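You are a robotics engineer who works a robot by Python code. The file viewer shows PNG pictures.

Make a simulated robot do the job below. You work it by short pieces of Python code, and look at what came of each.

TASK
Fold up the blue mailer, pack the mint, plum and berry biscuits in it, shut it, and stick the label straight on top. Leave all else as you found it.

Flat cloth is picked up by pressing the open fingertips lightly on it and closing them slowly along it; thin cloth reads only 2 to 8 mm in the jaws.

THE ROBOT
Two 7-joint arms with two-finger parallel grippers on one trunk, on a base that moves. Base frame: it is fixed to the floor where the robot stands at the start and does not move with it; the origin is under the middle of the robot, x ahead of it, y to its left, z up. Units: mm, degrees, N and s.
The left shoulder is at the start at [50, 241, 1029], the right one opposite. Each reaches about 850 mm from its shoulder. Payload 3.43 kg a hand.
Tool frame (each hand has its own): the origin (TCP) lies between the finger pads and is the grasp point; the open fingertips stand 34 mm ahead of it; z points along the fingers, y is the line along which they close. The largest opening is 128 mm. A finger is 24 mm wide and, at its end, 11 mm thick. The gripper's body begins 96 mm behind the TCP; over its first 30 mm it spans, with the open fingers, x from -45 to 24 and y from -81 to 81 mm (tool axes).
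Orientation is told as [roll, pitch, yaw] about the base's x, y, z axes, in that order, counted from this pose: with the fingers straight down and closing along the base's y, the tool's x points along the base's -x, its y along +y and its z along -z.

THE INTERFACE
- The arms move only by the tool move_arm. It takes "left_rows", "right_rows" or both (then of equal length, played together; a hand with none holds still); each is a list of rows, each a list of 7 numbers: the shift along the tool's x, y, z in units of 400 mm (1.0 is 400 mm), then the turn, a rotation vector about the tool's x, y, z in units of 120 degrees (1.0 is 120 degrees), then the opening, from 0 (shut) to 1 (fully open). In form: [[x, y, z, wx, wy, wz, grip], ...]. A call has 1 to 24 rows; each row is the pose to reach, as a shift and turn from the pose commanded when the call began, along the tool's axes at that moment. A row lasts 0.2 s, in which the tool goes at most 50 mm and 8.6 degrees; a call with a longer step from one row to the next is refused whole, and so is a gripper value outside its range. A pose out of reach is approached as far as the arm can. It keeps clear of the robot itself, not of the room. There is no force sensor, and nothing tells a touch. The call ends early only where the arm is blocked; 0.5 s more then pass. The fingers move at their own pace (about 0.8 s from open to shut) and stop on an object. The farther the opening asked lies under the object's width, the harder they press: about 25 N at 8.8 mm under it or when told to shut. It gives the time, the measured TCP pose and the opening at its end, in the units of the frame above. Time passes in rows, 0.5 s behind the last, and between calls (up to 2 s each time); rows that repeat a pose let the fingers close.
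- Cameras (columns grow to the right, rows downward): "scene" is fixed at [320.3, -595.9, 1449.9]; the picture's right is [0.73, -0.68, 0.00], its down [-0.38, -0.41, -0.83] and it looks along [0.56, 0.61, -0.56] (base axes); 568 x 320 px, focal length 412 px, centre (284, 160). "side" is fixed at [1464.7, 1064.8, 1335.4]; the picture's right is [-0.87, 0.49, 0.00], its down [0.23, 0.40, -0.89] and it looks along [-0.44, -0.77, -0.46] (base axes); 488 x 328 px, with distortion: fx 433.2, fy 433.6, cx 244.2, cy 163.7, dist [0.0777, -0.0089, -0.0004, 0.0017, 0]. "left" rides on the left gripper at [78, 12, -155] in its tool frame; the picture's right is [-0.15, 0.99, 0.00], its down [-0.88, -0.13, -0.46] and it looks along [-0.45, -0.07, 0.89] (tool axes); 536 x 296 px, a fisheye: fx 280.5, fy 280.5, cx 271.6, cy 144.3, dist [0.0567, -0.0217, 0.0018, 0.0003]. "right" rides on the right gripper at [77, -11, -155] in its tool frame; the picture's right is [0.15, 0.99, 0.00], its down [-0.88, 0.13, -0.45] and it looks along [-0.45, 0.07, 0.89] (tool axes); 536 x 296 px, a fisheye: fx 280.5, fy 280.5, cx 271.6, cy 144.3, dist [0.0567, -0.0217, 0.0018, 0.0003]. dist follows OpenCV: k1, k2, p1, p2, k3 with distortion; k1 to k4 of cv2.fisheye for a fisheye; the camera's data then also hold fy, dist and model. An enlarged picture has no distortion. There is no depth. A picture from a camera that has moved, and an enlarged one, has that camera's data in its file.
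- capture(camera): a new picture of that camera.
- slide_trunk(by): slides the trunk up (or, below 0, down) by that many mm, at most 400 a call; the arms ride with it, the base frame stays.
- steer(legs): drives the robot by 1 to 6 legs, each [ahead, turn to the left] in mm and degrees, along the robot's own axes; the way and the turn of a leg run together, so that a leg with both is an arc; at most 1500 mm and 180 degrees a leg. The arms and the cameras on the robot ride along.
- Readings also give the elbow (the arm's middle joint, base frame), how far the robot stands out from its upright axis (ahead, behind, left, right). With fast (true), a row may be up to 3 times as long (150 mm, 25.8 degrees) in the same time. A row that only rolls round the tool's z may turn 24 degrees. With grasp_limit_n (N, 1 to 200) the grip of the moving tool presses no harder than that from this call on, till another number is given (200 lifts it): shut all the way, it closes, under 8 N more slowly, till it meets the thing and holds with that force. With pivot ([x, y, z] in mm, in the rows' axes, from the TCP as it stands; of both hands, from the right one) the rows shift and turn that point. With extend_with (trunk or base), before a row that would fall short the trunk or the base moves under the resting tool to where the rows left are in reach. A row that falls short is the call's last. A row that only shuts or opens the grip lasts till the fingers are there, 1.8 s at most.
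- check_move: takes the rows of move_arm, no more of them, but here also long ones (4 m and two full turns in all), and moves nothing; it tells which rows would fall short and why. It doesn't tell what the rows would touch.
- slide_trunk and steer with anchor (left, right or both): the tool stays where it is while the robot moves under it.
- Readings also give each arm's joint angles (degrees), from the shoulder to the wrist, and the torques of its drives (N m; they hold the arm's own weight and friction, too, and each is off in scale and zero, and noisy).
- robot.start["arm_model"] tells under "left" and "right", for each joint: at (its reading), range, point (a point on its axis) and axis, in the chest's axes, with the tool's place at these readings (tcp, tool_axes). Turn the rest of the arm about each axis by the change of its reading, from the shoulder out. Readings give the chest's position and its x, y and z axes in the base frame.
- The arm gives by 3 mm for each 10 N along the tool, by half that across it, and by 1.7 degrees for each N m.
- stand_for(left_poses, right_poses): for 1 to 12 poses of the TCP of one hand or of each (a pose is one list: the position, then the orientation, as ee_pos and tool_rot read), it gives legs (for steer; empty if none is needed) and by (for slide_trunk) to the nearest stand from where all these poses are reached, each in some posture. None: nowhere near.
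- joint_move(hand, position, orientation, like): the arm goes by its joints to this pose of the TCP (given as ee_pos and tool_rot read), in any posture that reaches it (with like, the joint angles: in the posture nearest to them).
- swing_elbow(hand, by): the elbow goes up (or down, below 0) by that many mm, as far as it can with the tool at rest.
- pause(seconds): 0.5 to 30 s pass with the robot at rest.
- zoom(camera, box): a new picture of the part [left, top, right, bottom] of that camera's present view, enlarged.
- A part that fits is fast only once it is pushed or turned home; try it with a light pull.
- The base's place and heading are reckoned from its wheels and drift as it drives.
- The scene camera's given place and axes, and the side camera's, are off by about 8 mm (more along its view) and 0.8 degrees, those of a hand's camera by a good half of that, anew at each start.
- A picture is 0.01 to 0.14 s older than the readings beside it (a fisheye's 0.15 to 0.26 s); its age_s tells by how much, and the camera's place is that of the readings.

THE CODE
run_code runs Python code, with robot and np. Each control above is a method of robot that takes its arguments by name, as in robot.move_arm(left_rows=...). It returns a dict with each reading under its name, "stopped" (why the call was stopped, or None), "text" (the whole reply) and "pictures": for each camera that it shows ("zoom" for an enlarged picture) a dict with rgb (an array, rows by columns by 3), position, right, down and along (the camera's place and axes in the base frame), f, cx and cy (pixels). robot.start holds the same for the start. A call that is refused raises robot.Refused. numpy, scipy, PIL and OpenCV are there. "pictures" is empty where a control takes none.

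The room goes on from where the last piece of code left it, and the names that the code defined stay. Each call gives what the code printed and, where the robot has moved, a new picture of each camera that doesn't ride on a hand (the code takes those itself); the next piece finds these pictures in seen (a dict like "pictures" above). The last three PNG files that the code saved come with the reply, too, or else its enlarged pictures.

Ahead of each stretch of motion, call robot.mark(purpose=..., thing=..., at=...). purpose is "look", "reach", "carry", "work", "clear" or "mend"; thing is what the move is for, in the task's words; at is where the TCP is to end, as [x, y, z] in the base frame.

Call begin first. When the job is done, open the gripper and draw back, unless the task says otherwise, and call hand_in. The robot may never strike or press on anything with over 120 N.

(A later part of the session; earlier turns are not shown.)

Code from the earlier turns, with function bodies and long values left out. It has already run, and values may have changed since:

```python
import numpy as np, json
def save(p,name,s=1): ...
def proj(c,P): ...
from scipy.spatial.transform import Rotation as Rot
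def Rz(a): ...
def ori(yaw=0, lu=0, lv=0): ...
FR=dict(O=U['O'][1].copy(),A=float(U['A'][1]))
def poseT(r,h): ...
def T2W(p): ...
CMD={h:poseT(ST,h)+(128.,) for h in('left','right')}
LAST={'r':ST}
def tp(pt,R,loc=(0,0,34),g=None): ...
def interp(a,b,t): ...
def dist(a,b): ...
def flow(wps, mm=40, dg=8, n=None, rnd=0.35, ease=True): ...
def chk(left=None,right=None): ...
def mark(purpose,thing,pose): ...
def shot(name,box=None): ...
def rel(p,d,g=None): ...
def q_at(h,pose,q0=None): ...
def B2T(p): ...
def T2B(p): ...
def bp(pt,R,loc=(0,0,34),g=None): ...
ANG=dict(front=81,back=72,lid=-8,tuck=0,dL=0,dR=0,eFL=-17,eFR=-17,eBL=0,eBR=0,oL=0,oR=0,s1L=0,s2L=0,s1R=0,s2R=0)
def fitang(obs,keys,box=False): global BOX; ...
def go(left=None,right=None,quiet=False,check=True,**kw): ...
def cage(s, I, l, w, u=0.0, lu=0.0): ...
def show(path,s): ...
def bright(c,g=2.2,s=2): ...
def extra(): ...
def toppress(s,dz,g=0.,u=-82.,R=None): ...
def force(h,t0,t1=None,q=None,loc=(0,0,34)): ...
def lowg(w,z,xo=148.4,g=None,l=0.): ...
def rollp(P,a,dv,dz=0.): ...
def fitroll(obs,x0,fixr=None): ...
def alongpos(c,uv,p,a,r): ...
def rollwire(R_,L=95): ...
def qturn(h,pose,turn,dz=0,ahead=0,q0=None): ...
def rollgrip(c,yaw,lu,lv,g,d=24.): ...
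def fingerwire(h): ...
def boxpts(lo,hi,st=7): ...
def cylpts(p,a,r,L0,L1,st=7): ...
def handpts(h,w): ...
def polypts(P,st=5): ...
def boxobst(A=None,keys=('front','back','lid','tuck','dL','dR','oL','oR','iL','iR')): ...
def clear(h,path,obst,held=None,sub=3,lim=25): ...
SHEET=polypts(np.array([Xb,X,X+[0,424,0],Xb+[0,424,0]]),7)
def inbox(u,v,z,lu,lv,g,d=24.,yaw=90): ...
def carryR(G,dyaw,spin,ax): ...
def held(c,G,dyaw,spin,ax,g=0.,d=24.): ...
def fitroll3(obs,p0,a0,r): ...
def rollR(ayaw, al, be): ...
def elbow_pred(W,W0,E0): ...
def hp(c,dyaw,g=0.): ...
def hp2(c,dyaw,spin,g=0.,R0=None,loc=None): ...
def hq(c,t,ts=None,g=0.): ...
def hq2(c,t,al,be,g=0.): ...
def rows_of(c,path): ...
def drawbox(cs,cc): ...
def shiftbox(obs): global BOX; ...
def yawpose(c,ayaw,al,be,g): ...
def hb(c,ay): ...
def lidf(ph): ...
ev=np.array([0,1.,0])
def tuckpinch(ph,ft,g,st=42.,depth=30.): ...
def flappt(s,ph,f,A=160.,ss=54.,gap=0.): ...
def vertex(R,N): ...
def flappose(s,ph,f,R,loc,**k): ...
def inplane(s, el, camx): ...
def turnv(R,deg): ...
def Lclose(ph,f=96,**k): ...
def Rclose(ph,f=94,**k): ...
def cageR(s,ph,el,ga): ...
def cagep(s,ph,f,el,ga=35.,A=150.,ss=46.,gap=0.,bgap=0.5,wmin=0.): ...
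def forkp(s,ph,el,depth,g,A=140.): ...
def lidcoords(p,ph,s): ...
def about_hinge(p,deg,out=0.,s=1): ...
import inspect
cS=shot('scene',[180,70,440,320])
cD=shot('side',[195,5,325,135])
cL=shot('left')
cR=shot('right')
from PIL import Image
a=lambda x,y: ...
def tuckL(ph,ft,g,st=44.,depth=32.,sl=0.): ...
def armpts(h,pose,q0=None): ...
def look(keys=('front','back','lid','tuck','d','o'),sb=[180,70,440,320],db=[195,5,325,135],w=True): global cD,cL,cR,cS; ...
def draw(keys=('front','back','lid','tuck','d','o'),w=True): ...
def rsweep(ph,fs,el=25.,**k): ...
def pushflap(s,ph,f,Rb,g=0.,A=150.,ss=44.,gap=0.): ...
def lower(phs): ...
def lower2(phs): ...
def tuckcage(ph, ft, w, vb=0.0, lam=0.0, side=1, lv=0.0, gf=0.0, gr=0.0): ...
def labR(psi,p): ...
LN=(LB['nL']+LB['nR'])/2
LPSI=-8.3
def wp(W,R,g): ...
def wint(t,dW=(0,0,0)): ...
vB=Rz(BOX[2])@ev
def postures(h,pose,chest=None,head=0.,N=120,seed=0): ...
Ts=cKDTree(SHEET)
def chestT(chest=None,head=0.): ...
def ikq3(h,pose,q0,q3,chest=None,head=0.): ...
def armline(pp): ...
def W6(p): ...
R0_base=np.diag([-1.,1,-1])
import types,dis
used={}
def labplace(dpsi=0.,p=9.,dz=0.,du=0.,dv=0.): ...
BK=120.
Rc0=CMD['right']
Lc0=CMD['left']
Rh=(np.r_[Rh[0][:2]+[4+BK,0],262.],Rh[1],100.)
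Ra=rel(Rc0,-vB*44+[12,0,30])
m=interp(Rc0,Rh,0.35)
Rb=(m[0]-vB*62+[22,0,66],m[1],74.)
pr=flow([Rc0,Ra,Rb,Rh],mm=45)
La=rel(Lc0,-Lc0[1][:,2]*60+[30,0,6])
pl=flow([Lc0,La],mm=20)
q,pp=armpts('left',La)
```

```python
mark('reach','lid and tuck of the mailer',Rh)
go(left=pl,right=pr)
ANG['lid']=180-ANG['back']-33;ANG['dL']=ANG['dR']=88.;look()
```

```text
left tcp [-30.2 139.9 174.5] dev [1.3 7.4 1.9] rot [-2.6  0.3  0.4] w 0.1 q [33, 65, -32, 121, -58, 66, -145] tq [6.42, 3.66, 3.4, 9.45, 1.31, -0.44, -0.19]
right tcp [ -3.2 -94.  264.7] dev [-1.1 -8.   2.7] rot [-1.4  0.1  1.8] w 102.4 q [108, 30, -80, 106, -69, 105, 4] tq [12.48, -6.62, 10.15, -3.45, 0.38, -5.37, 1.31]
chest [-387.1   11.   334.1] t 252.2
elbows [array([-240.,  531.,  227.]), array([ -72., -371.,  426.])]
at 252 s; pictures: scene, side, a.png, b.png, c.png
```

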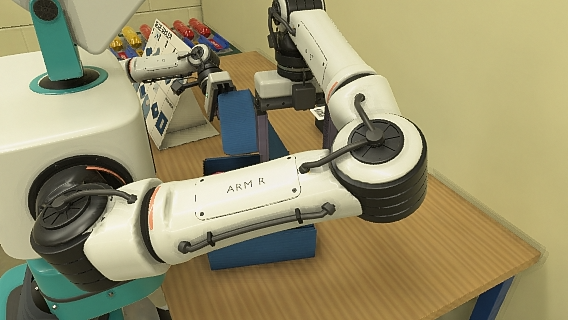

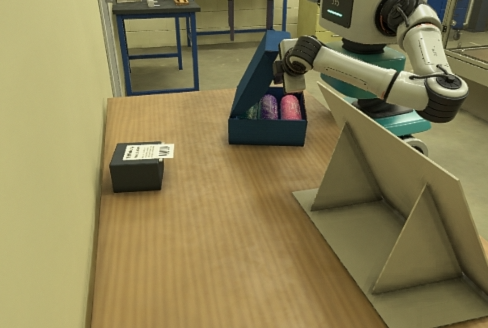

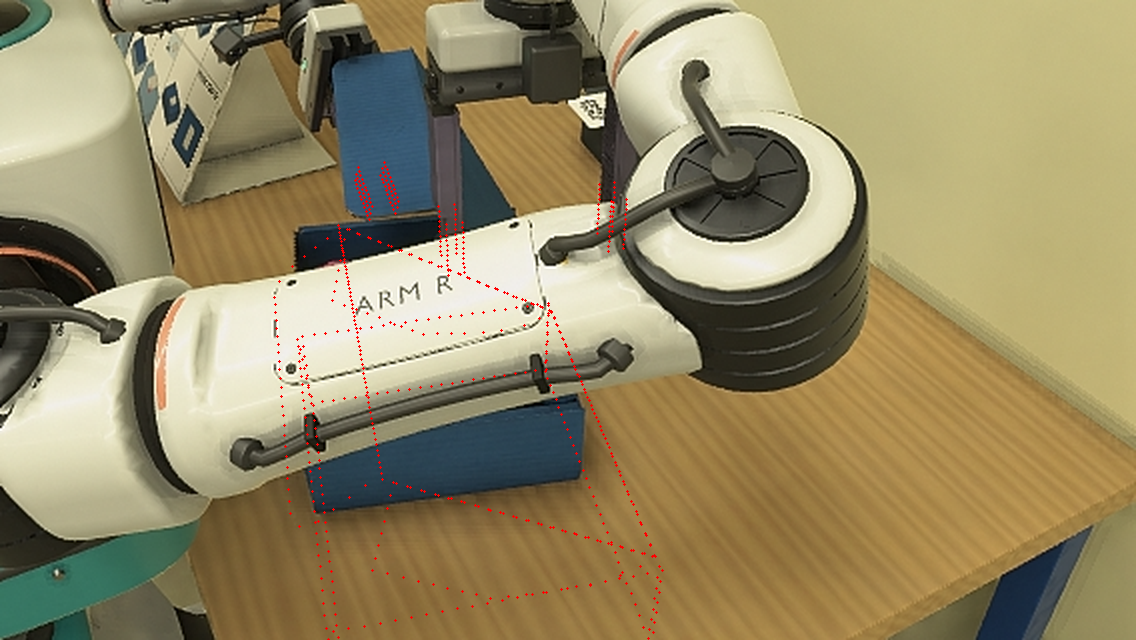

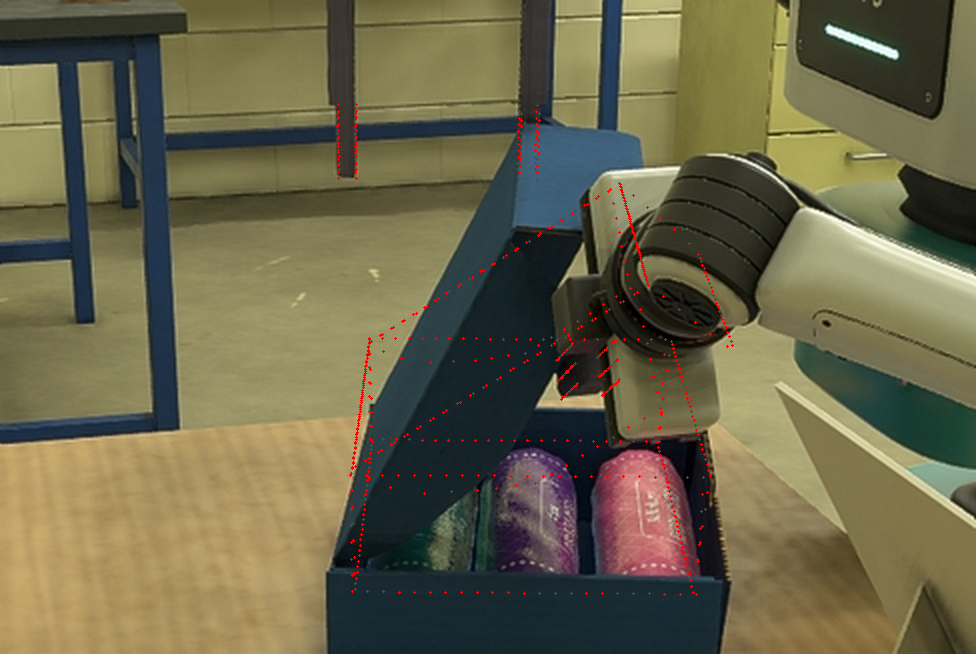

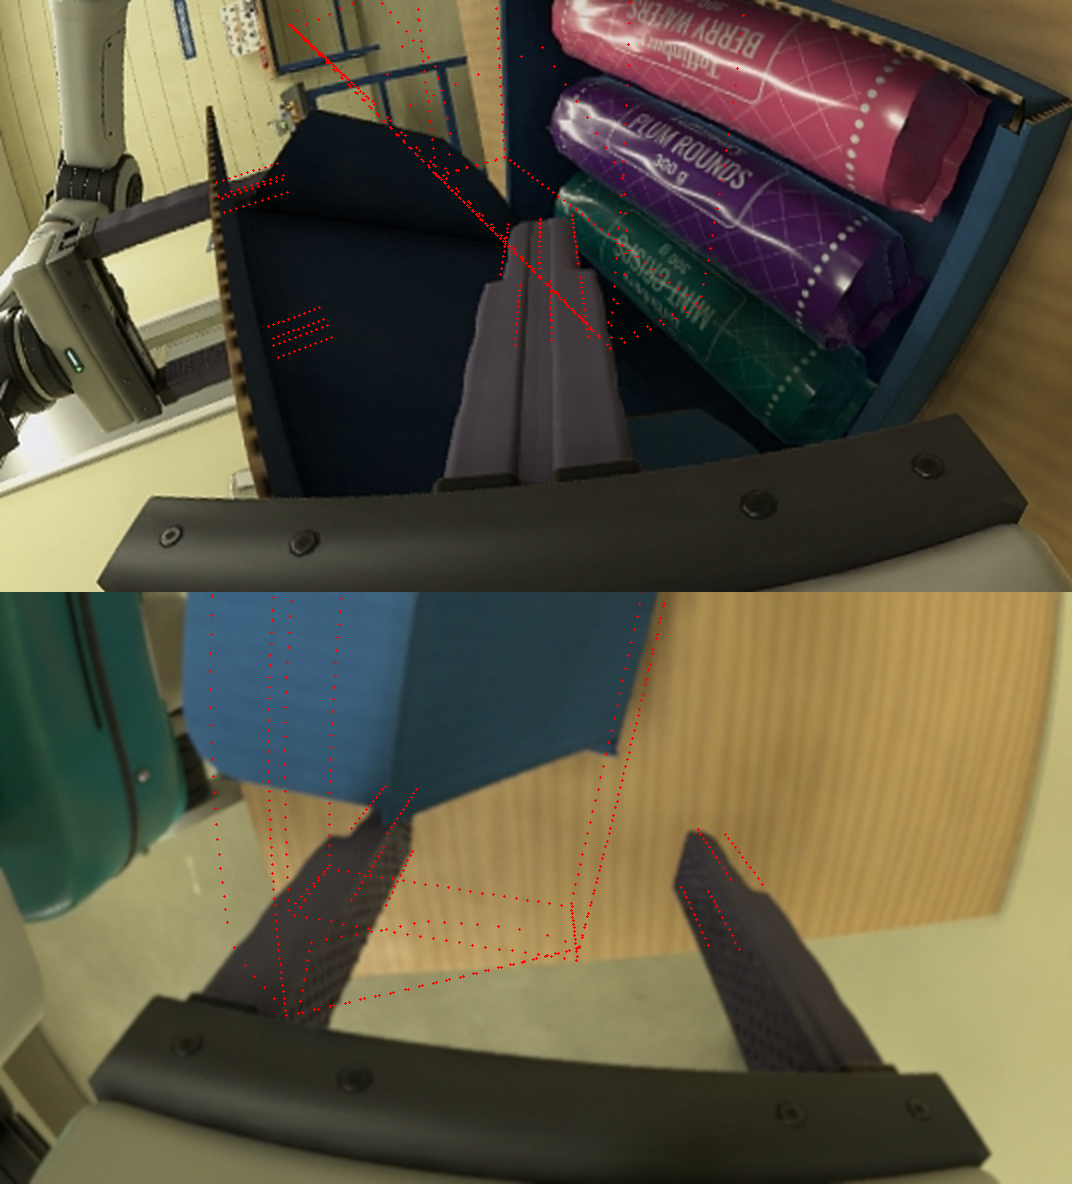

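```python
look(sb=[150,50,430,300],db=[195,20,335,160],w=False)
```

```text
at 252 s; pictures: a.png, b.png, c.png
```

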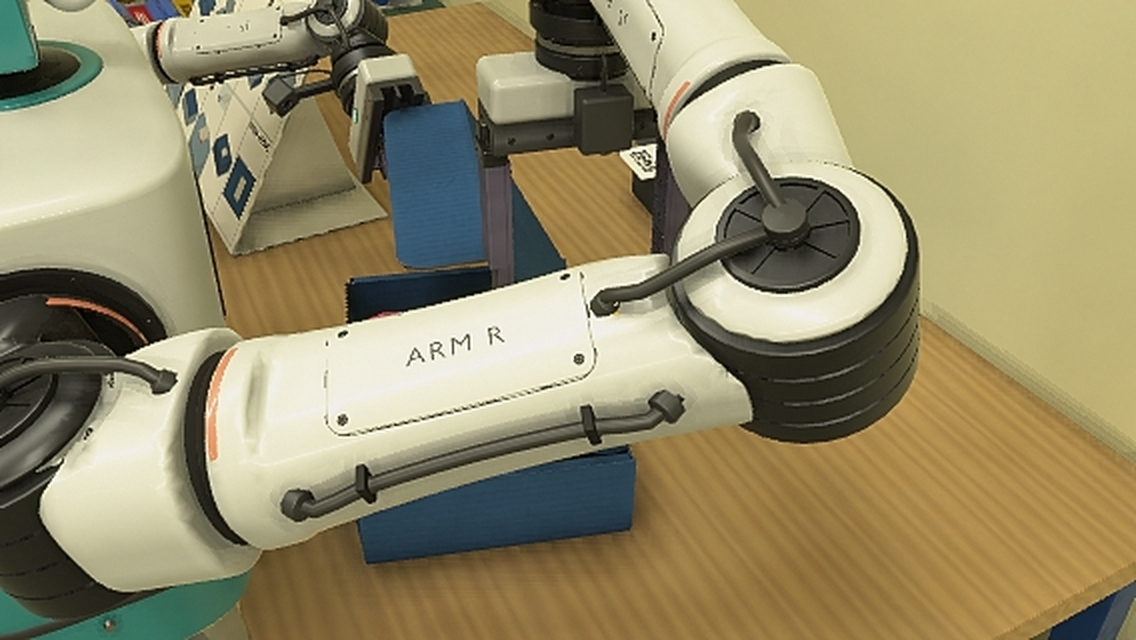

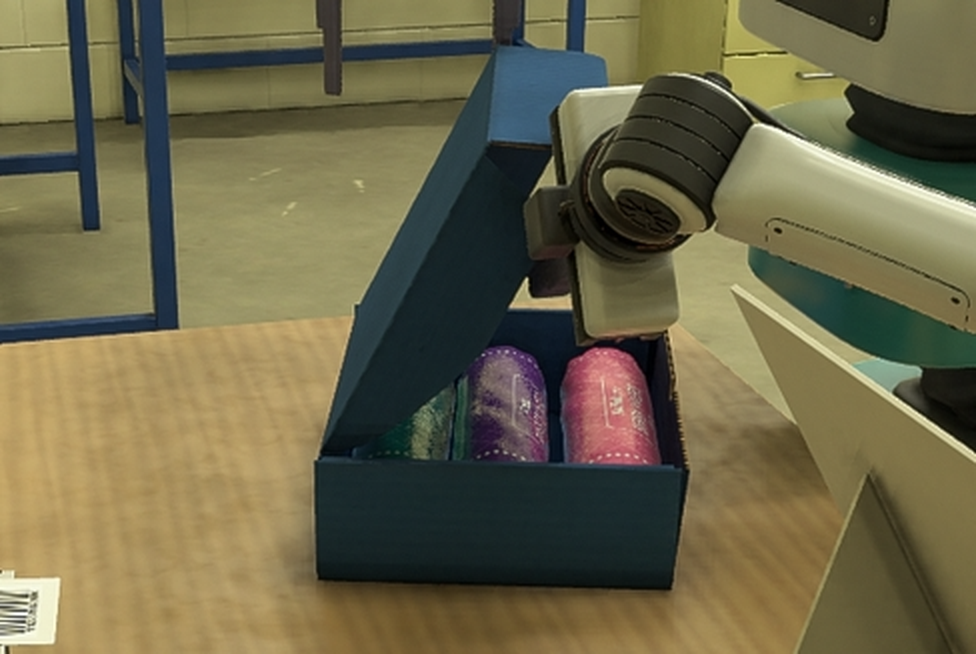

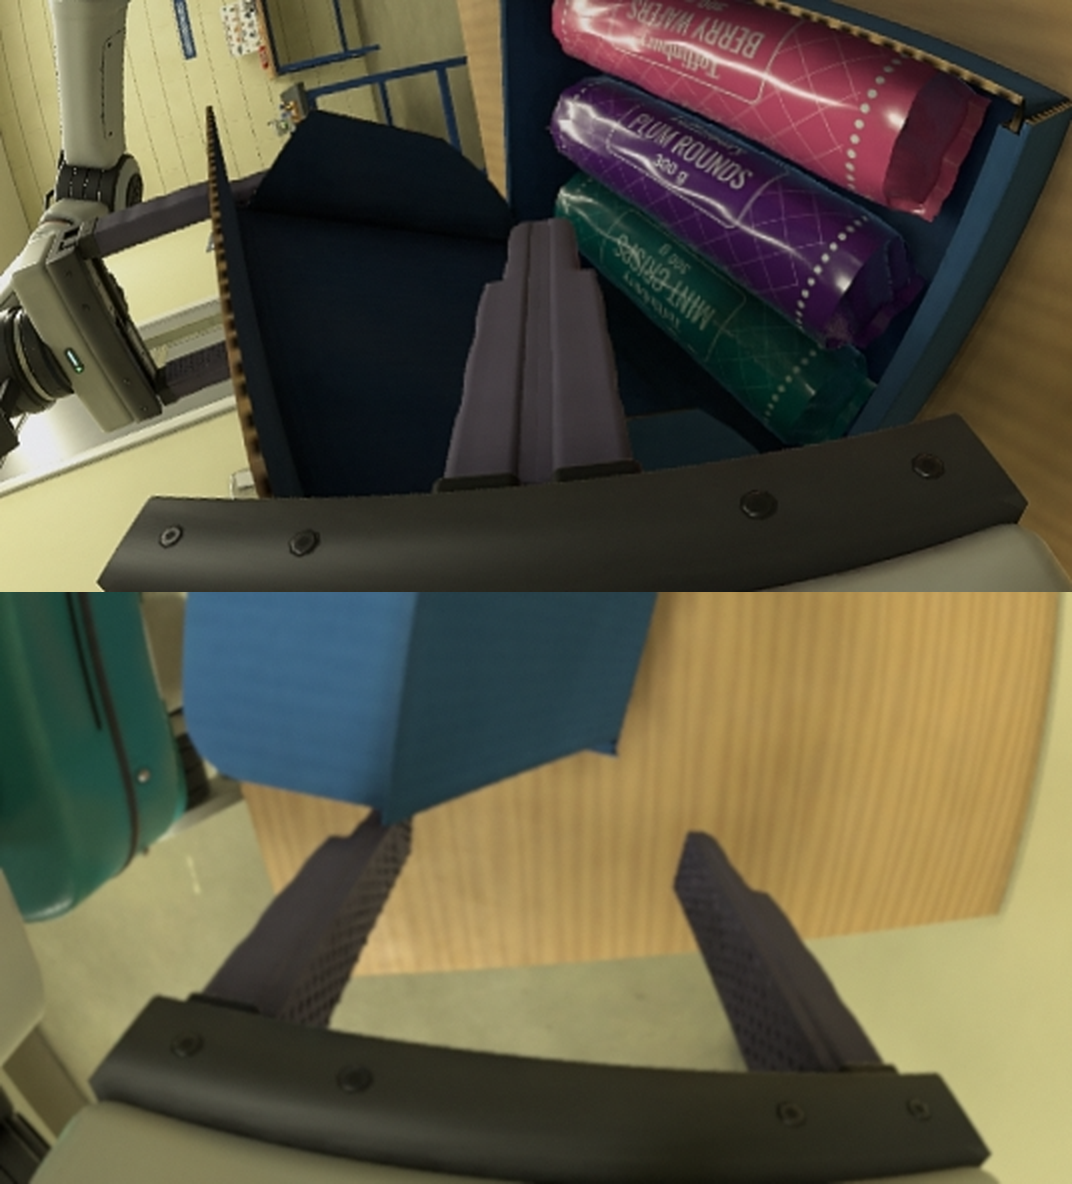

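```python
obs=[(cD,a(319,577),'floor',2),(cD,a(672,587),'floor',3),(cD,a(689,470),'front',2),(cD,a(357,305),'back',1),(cD,a(488,144),'lid',2),(cD,a(497,47),'lid',1),
(cS,a(366,562),'floor',0),(cS,a(631,528),'floor',1),(cS,a(346,281),'front',2),(cS,a(466,101),'lid',2),(cS,a(634,456),'back',1),
(cR,a(386,231),'lid',1),(cR,a(617,162),'back',1),(cL,a(316,111),'dR',6),(cL,a(443,139),'dR',5),(cL,a(697,409),'dL',5),(cL,a(1022,100),'front',2),(cS,a(385,117),'tuck',5),(cR,a(200,168),'tuck',2)]
BOX=np.array([-45.,60.,-12.]);ANG['lid']=30;ANG['dL']=70;ANG['dR']=70
fitang(obs,['lid','dL','dR','back','front','tuck'],box=True);ph=180-ANG['back']-ANG['lid'];print(ph)
ob=boxobst()
for h in('left','right'):
    p=poseT(LAST['r'],h)+(LAST['r'][h+'_gripper_width'],);clear(h,[p,p],ob,sub=1);print(lidcoords(p,ph,1 if h=='left' else -1))
draw()
```

```text
{'lid': 28.9, 'dL': 118.4, 'dR': 91.3, 'back': 88.9, 'front': 84.6, 'tuck': 63.8} [-18.6  62.1 -18.3] [ 0.3  0.6 -1.8  0.7  0.4 -1.5 -0.7  1.9 -0.4 -0.5  1.1 -0.8  0.7  2.2
 -1.9  2.3 -2.2  1.2 -3.3 -0.7  0.2  2.   0.  -0.1  0.9 -1.7 -1.1 -1.7
  1.8  0.3  0.1 -0.6 -2.2  0.4  5.1 -4.7  0.2 -3.5]
62.18058966254199
clearance {('fingers', 'dL'): (2.0, 0.0), ('body', 'lid'): (21.3, 1.0), ('body', 'tuck'): (2.1, 1.0), ('body', 'dL'): (22.7, 0.0)}
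[(126, 89, -88), (133, 83, -93), (133, 83, -93), (141, 77, -99)]
clearance {('fingers', 'lid'): (0.8, 0.0), ('fingers', 'tuck'): (5.1, 0.0), ('fingers', 'dR'): (0.6, 0.0)}
[(126, -88, 4), (132, -78, 5), (179, 13, 13), (184, 22, 14)]
at 252 s; pictures: a.png, b.png, c.png
```

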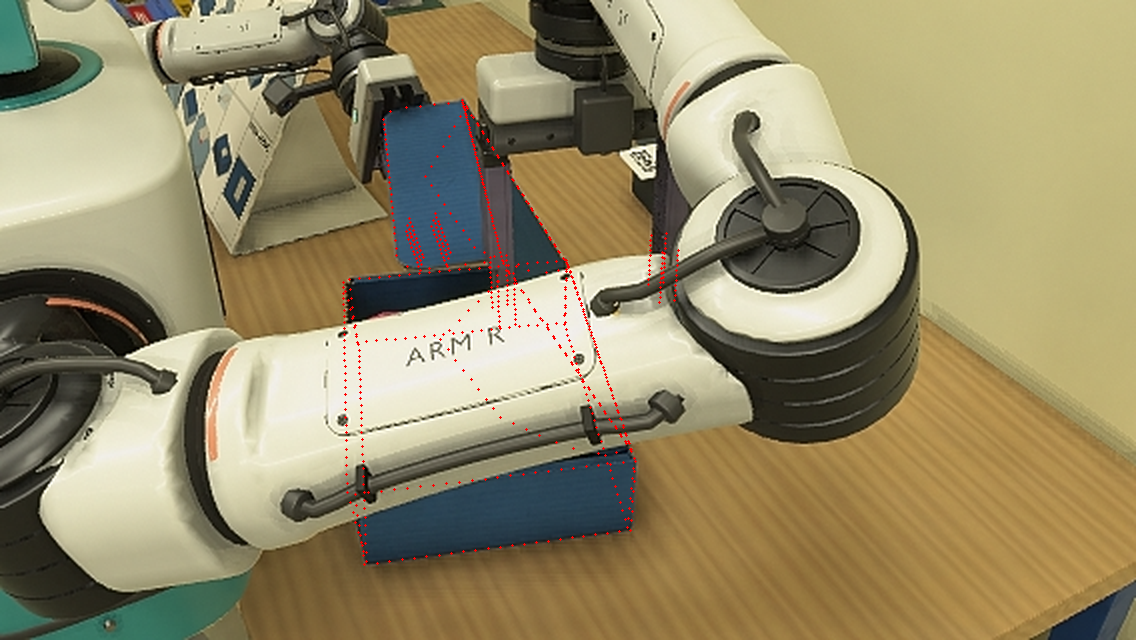

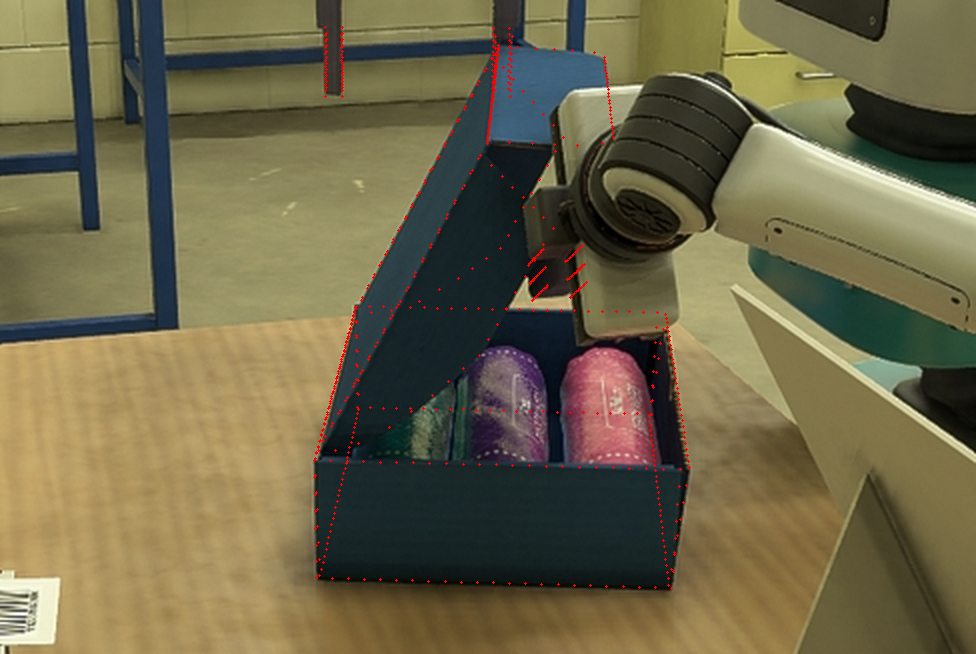

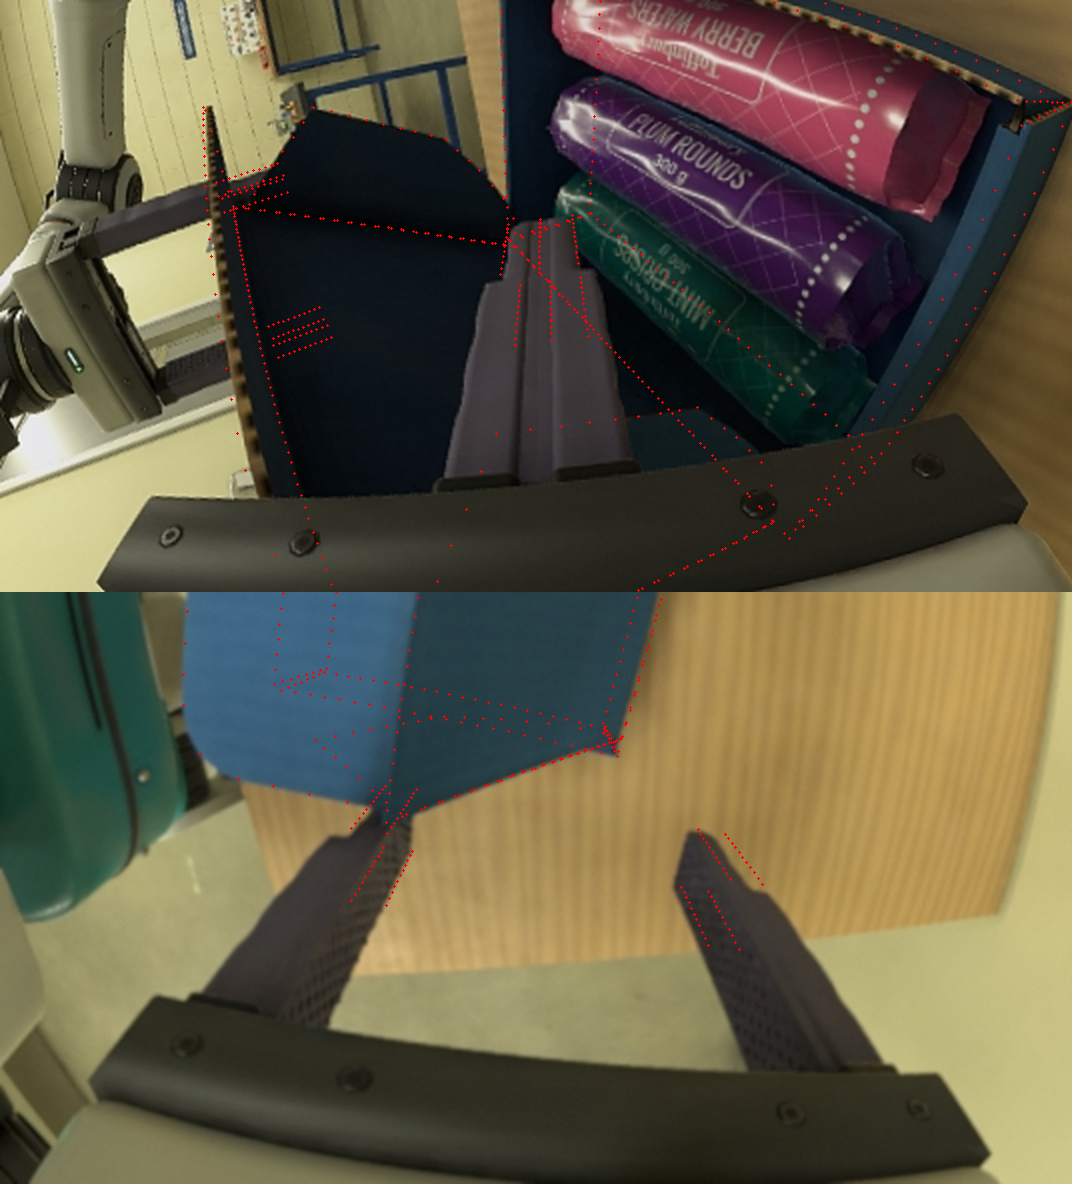

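```python
vB=Rz(BOX[2])@ev
Lc0=CMD['left'];Rc0=CMD['right'];Lm=poseT(LAST['r'],'left')+(0.,)
print(T2B(Lm[0]+Lm[1][:,2]*34).round(),Lc0[1].round(2))
Lt=tp(B2T([-42,172,182]),labR(-80,52),(0,0,34),0.)
print(np.round(dist(Lc0,Lt)),Lt[1].round(2))
m=interp(Lc0,Lt,0.3);La=(m[0]+vB*8+[-8,0,-8],interp(Lc0,Lt,0.2)[1],0.)
pl=flow([Lc0,La,Lt],mm=34)
Ra=rel(Rc0,-vB*30+[0,0,4]);Rb=rel(Rc0,-vB*30+[0,0,66])
pr=flow([Rc0,Ra,Rb],mm=26,n=len(pl))
q=None
for p in pl:
    q,pp=armpts('left',p,q);print(T2B(p[0]+p[1][:,2]*34).round(),q,pp[3].round(),pp[5].round(),Ts.query(armline(pp))[0].min().round(),end=' ')
    clear('left',[p,p],boxobst({'dL':86},keys=('lid','tuck','dL','oL','front')),sub=1)
for p in pr: print(lidcoords(p,ph,-1)[2])
chk(left=pl,right=pr)
```

```text
[-28.  42. 158.] [[-1.    0.01 -0.06]
 [ 0.06  0.54 -0.84]
 [ 0.02 -0.84 -0.54]]
[134.  23.] [[-0.98 -0.14  0.11]
 [-0.17  0.78 -0.61]
 [ 0.   -0.62 -0.79]]
[-33.  55. 155.] [  28.   60.  -20.  122.  -66.   75. -138.] [-244.  517.  201.] [-21. 348. 311.] 106.0 clearance {('fingers', 'dL'): (5.5, 0.0), ('body', 'tuck'): (7.6, 1.0)}
[-39.  89. 158.] [  26.   64.  -15.  122.  -65.   78. -137.] [-257.  528.  216.] [-27. 370. 329.] 105.0 clearance {('fingers', 'dL'): (4.6, 1.0)}
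[-40. 124. 168.] [  30.   71.  -17.  121.  -64.   79. -135.] [-266.  543.  252.] [-30. 387. 354.] 114.0 clearance {('fingers', 'dL'): (2.4, 1.0)}
[-41. 158. 178.] [  39.   77.  -23.  120.  -63.   80. -132.] [-273.  552.  286.] [-34. 398. 385.] 136.0 clearance {('fingers', 'dL'): (14.6, 1.0)}
[-42. 172. 182.] [  45.   79.  -28.  119.  -63.   80. -132.] [-275.  554.  298.] [-34. 404. 397.] 144.0 clearance {}
(178, 13, 16)
(189, 8, 32)
(208, -2, 33)
(227, -12, 33)
(235, -17, 33)
5 rows: every row is in reach
at 252 s; pictures: scene, side
```

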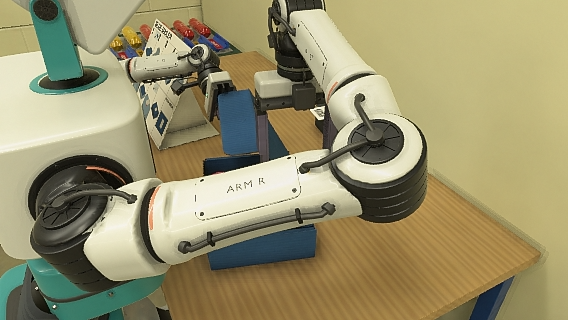

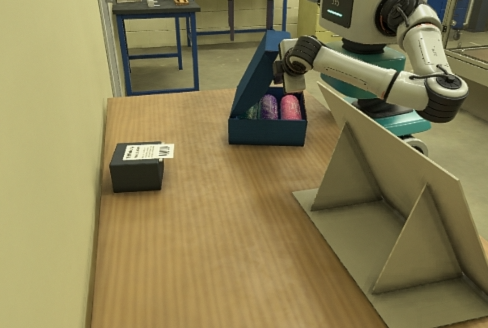

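```python
Lt=tp(B2T([-56,170,176]),labR(-82,51),(0,0,34),0.)
m=interp(Lc0,Lt,0.3);La=(m[0]+vB*6+[-10,0,-8],interp(Lc0,Lt,0.2)[1],0.)
pl=flow([Lc0,La,Lt],mm=28);pr=flow([Rc0,Ra,Rb],mm=26,n=len(pl))
mark('mend','lid of the mailer (free it from both hands)',Rb)
go(left=pl,right=pr)
ANG['dL']=ANG['dR']=85.;look(sb=[150,50,430,300],db=[195,20,335,160])
```

```text
left tcp [-22.2 262.3 202.9] dev [-1.   0.   0.5] rot [-0.1  0.3 -0.3] w 0.1 q [38, 83, -25, 120, -59, 77, -137] tq [5.77, 9.45, 4.66, 0.36, 0.55, -0.13, -0.1]
right tcp [ -11.6 -113.7  329.6] dev [-0.1  0.8  1.6] rot [0.4 0.2 0.3] w 99.5 q [123, 34, -87, 102, -58, 104, -2] tq [10.62, -1.51, 6.29, -2.53, 0.04, -0.05, 0.09]
chest [-385.1   10.9  335.5] t 253.9
elbows [array([-292.,  559.,  311.]), array([-113., -383.,  478.])]
at 254 s; pictures: scene, side, a.png, b.png, c.png
```

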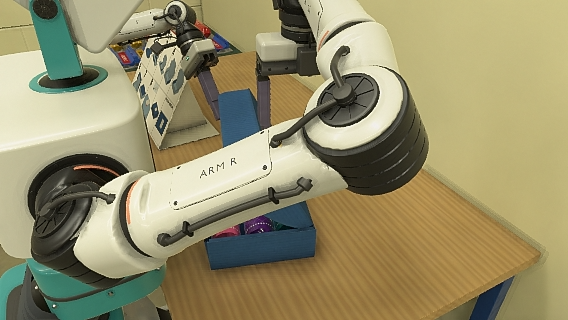

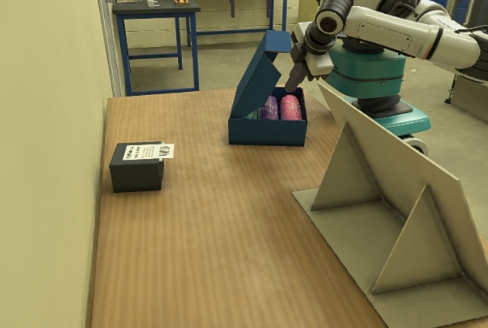

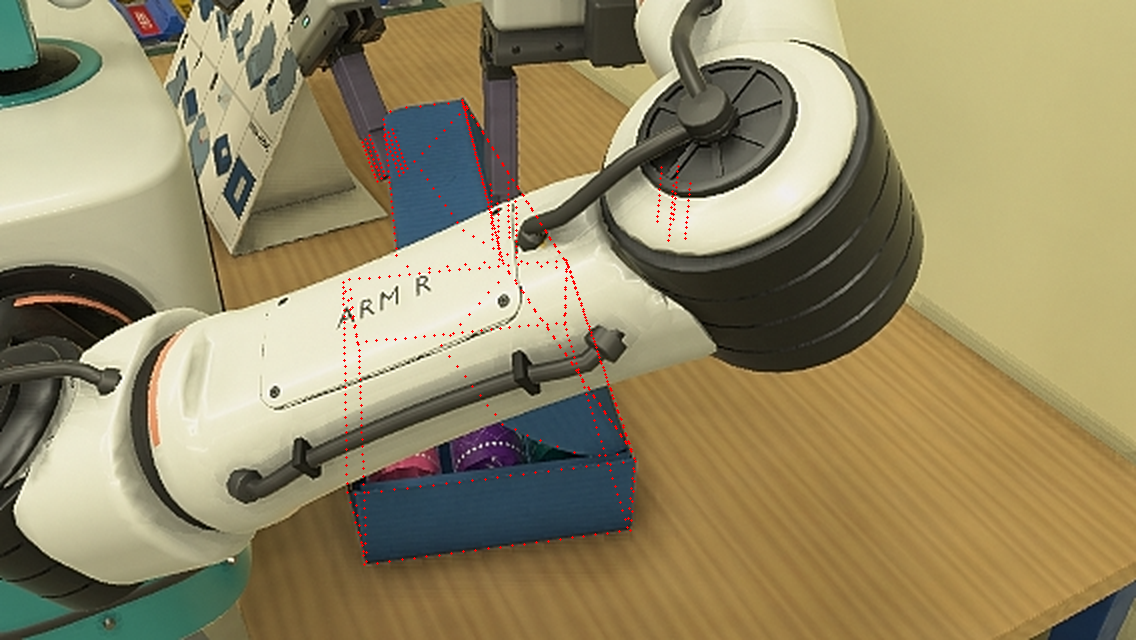

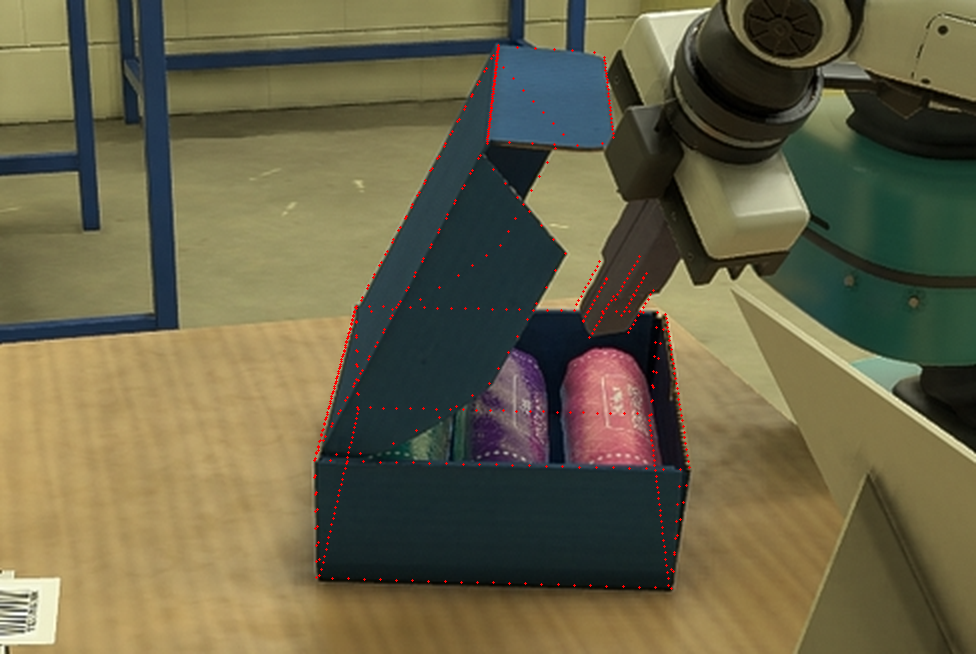

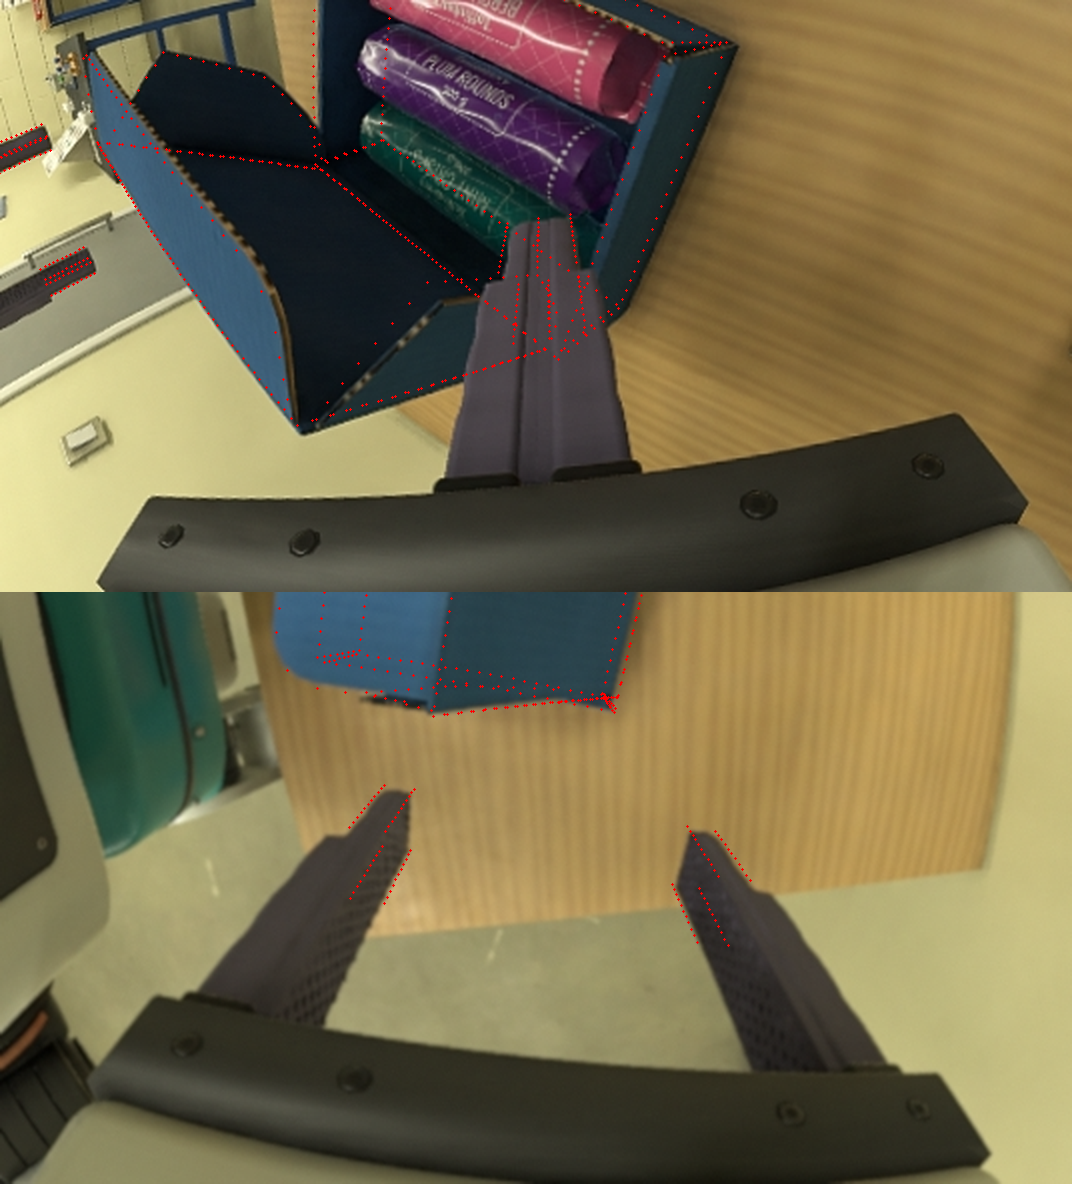

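```python
obs=[(cD,a(318,579),'floor',2),(cD,a(673,588),'floor',3),(cD,a(690,470),'front',2),(cD,a(357,305),'back',1),(cD,a(488,144),'lid',2),(cD,a(497,46),'lid',1),
(cS,a(366,562),'floor',0),(cS,a(631,528),'floor',1),(cS,a(465,101),'lid',2),(cS,a(634,456),'back',1),(cS,a(385,116),'tuck',5),
(cR,a(431,120),'lid',1),(cR,a(616,117),'back',1),(cR,a(360,107),'dR',6),(cL,a(161,53),'dR',6),(cL,a(264,74),'dR',5),(cL,a(442,301),'dL',6),(cD,a(565,253),'dL',6),(cL,a(301,431),'lid',2),(cL,a(738,45),'floor',3),(cD,a(611,149),'tuck',5)]
fitang(obs,['lid','dL','dR','back','front','tuck'],box=True);ph=180-ANG['back']-ANG['lid'];print(ph)
uv=proj(shot('side'),B2T([85,140,85]))[0];z1=shot('side',[uv[0]-14,uv[1]-14,uv[0]+22,uv[1]+10])
uv=proj(shot('scene'),B2T([80,-140,85]))[0];z2=shot('scene',[uv[0]-30,uv[1]-18,uv[0]+24,uv[1]+12])
z3=shot('left',[135,45,185,95])
save(z1,'/tmp/a.png',2);save(z2,'/tmp/b.png',2);Image.fromarray(np.clip(z3['rgb'].astype(float)*2.2,0,255).astype(np.uint8)).resize((900,900)).save('/tmp/c.png')
```

```text
{'lid': 28.3, 'dL': 78.2, 'dR': 80.9, 'back': 89.3, 'front': 84.8, 'tuck': 66.9} [-18.3  64.1 -18.3] [ 1.2  0.3 -1.8  0.9  0.1 -0.7 -0.1  2.5 -0.2 -0.4  1.2 -0.1  0.2  0.5
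 -2.8  0.7 -2.9 -1.9 -1.3  0.5  5.1 -2.1  1.7 -0.3 -1.1 -3.   4.5 -0.2
  0.2 -0.9 -1.2  1.4  0.8 -0.9 -0.   2.6 -1.  -1.5 -6.1  0.5 -5.7  0.5]
62.399301017507945
at 254 s; pictures: a.png, b.png, c.png
```

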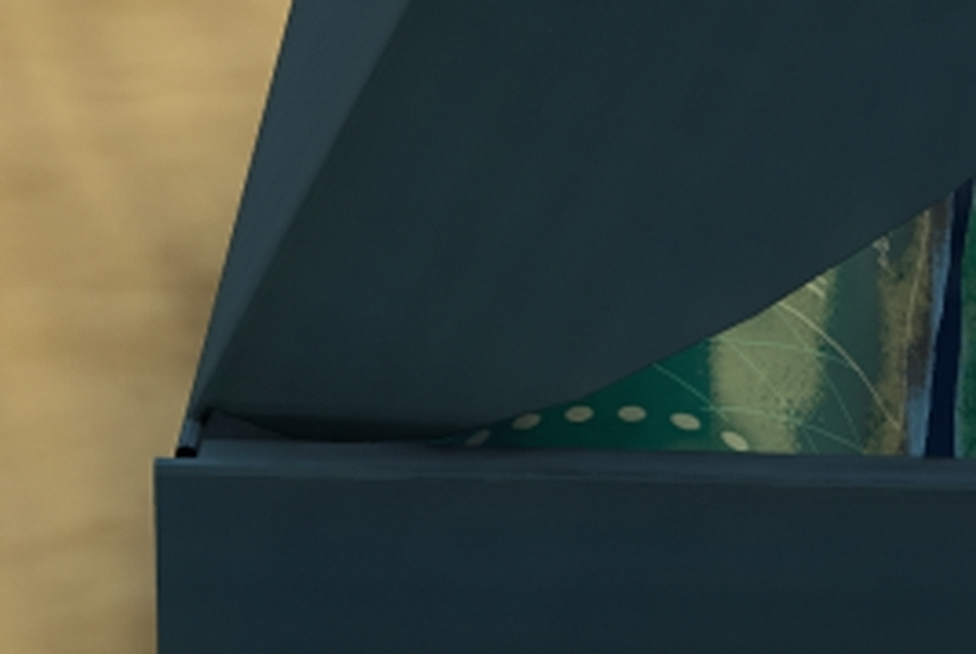

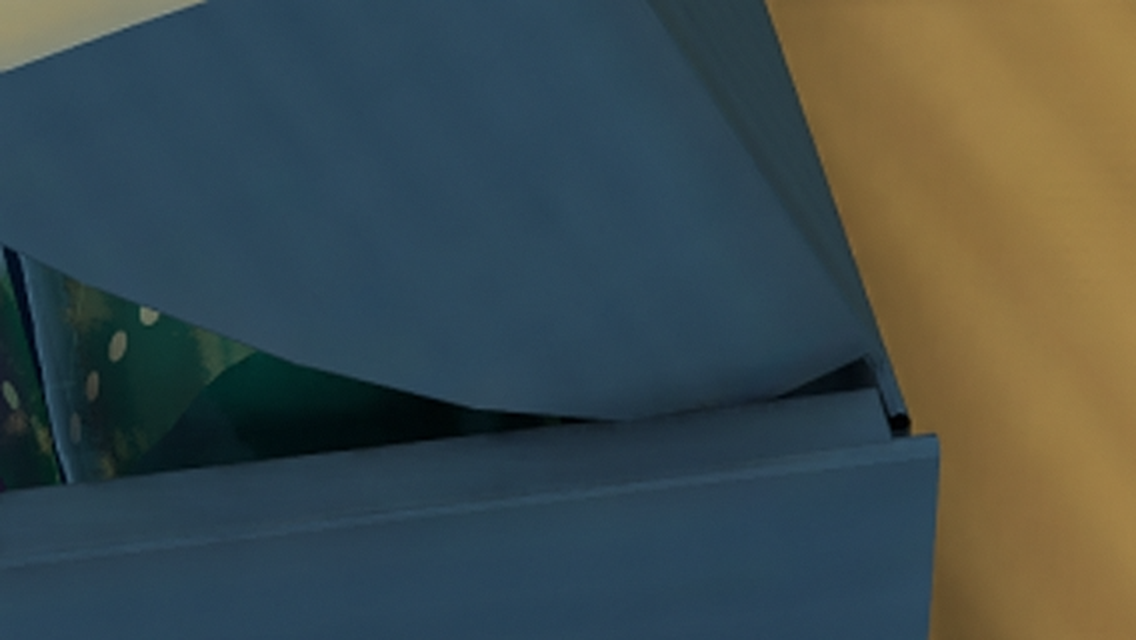

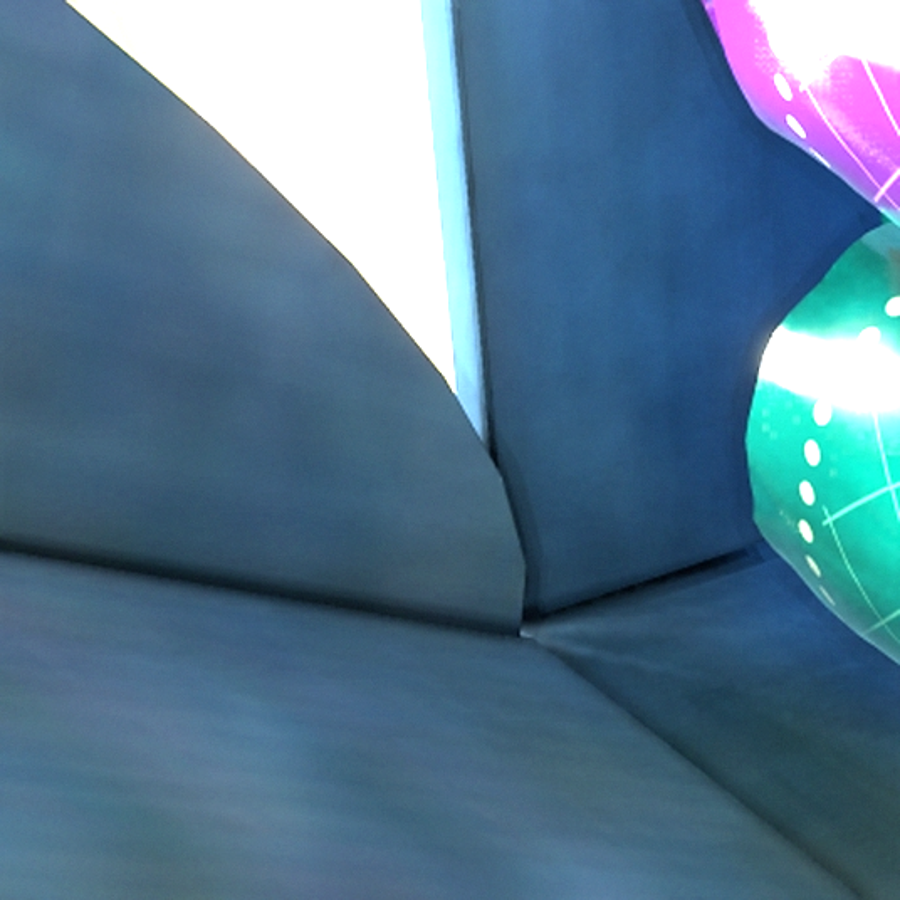

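```python
WC=114.;VC=-45.
def cage2(ph,Ar,w=WC,vb=VC,gap=0.):
    H,a_,n_=lidf(ph);P=H+a_*Ar-n_*(1.5+gap)+ev*vb
    R=np.column_stack([ev,np.cross([0,0,-1.],ev),[0,0,-1.]])
    return bp(P-np.array([w/2,0,0.4]),R,(0,0,34),w)
def cageinfo(ph,Ar,w=WC):
    p=np.radians(ph);A=Ar+w*np.cos(p)-209.8;n=w*np.sin(p)-1.5;st=np.hypot(A,n);f=np.degrees(np.arctan2(n,A)+np.arcsin(1.5/st))
    H,a_,n_=lidf(ph);fr=np.radians(max(f,67) if st<70 else 67);T=H+a_*(209.8+70*np.cos(fr))+n_*70*np.sin(fr);F=H+a_*(A+209.8)+n_*n
    return dict(ft=round(f),st=round(st),tip=T[[0,2]].round().tolist(),finger=F[[0,2]].round().tolist())
for x,Ar in[(62,168),(55,168),(45,166),(38,158),(33,142),(29,124),(26,108),(24,98),(22,96),(19,96),(16,97),(13,98),(10,99),(6,101)]: print(x,Ar,cageinfo(x,Ar),q_at('right',cage2(x,Ar))[0])
Rc0=CMD['right'];ro=np.array([0.5,0,-2.])
Rt_=rel(cage2(62.4,168,gap=3),ro);Rup=rel(Rt_,[0,0,Rc0[0][2]-Rt_[0][2]-4])
pr=flow([Rc0,Rup,Rt_],mm=34,rnd=0.3)+[rel(cage2(x,168),ro) for x in(60,57,54)]
clear('right',pr[:-3],boxobst())
chk(right=pr+[rel(cage2(x,Ar),ro) for x,Ar in[(45,166),(38,158),(33,142),(29,124),(24,98),(16,97),(6,101)]])
```

```text
62 168 {'ft': 84, 'st': 100, 'tip': [-61.0, 257.0], 'finger': [-85.0, 227.0]} [124.  11. -94. 102. -57.  86.  17.]
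55 168 {'ft': 77, 'st': 95, 'tip': [-82.0, 236.0], 'finger': [-102.0, 217.0]} [124.  10. -93. 105. -57.  84.  21.]
45 166 {'ft': 66, 'st': 87, 'tip': [-106.0, 200.0], 'finger': [-123.0, 197.0]} [122.   8. -93. 109. -59.  82.  26.]
38 158 {'ft': 62, 'st': 79, 'tip': [-120.0, 174.0], 'finger': [-131.0, 177.0]} [120.   7. -93. 111. -62.  80.  29.]
33 142 {'ft': 67, 'st': 67, 'tip': [-127.0, 153.0], 'finger': [-125.0, 157.0]} [117.   7. -95. 112. -65.  79.  29.]
29 124 {'ft': 77, 'st': 56, 'tip': [-123.0, 128.0], 'finger': [-115.0, 140.0]} [114.   8. -96. 112. -69.  79.  29.]
26 108 {'ft': 91, 'st': 48, 'tip': [-111.0, 107.0], 'finger': [-104.0, 127.0]} [112.   9. -98. 111. -71.  79.  28.]
24 98 {'ft': 102, 'st': 46, 'tip': [-100.0, 95.0], 'finger': [-96.0, 120.0]} [111.   9. -98. 111. -72.  79.  27.]
22 96 {'ft': 103, 'st': 42, 'tip': [-98.0, 88.0], 'finger': [-96.0, 116.0]} [110.   9. -98. 111. -73.  79.  27.]
19 96 {'ft': 102, 'st': 36, 'tip': [-100.0, 77.0], 'finger': [-97.0, 111.0]} [109.   9. -99. 111. -74.  78.  27.]
16 97 {'ft': 99, 'st': 30, 'tip': [-103.0, 67.0], 'finger': [-100.0, 106.0]} [109.   9. -99. 112. -74.  78.  28.]
13 98 {'ft': 95, 'st': 24, 'tip': [-107.0, 56.0], 'finger': [-102.0, 102.0]} [108.   8. -99. 112. -75.  78.  29.]
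10 99 {'ft': 90, 'st': 18, 'tip': [-112.0, 46.0], 'finger': [-104.0, 97.0]} [108.   8. -99. 112. -76.  78.  29.]
6 101 {'ft': 74, 'st': 11, 'tip': [-128.0, 35.0], 'finger': [-107.0, 90.0]} [107.   8. -99. 113. -77.  77.  30.]
clearance {('fingers', 'lid'): (3.9, 6.0), ('fingers', 'tuck'): (20.3, 4.7)}
17 rows: every row is in reach
at 254 s; pictures: scene, side
```

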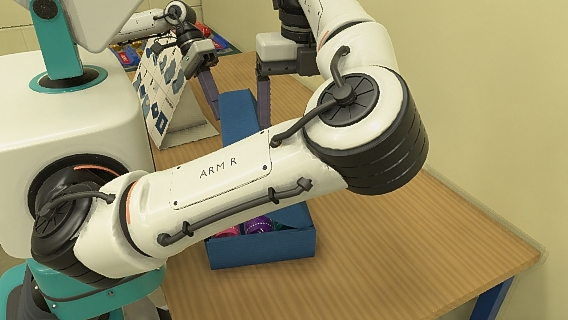

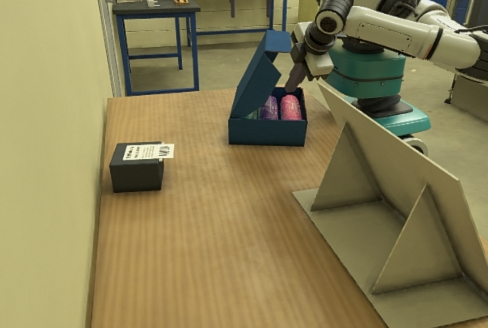

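```python
mark('work','lid of the mailer (shut it)',pr[-1])
go(right=pr)
ANG['lid']=180-ANG['back']-54;ANG['dL']=ANG['dR']=85.;look(sb=[150,50,430,300],db=[195,20,335,160])
```

```text
left tcp [-22.6 262.2 202.4] dev [-1.4 -0.1  0. ] rot [-0.1  0.4 -0.3] w 0.1 q [38, 83, -25, 120, -59, 77, -137] tq [6.08, 9.37, 4.85, 0.97, 0.53, -0.11, -0.14]
right tcp [-73.7  34.4 255. ] dev [ 3.5 -2.   8.3] rot [ 0.1 -1.5 -0.3] w 114.8 q [122, 10, -90, 106, -60, 87, 23] tq [6.64, -2.02, 4.44, -0.05, 2.2, -1.06, -0.05]
chest [-385.7   10.6  334.8] t 256.4
elbows [array([-292.,  557.,  310.]), array([ -74., -269.,  501.])]
at 256 s; pictures: scene, side, a.png, b.png, c.png
```

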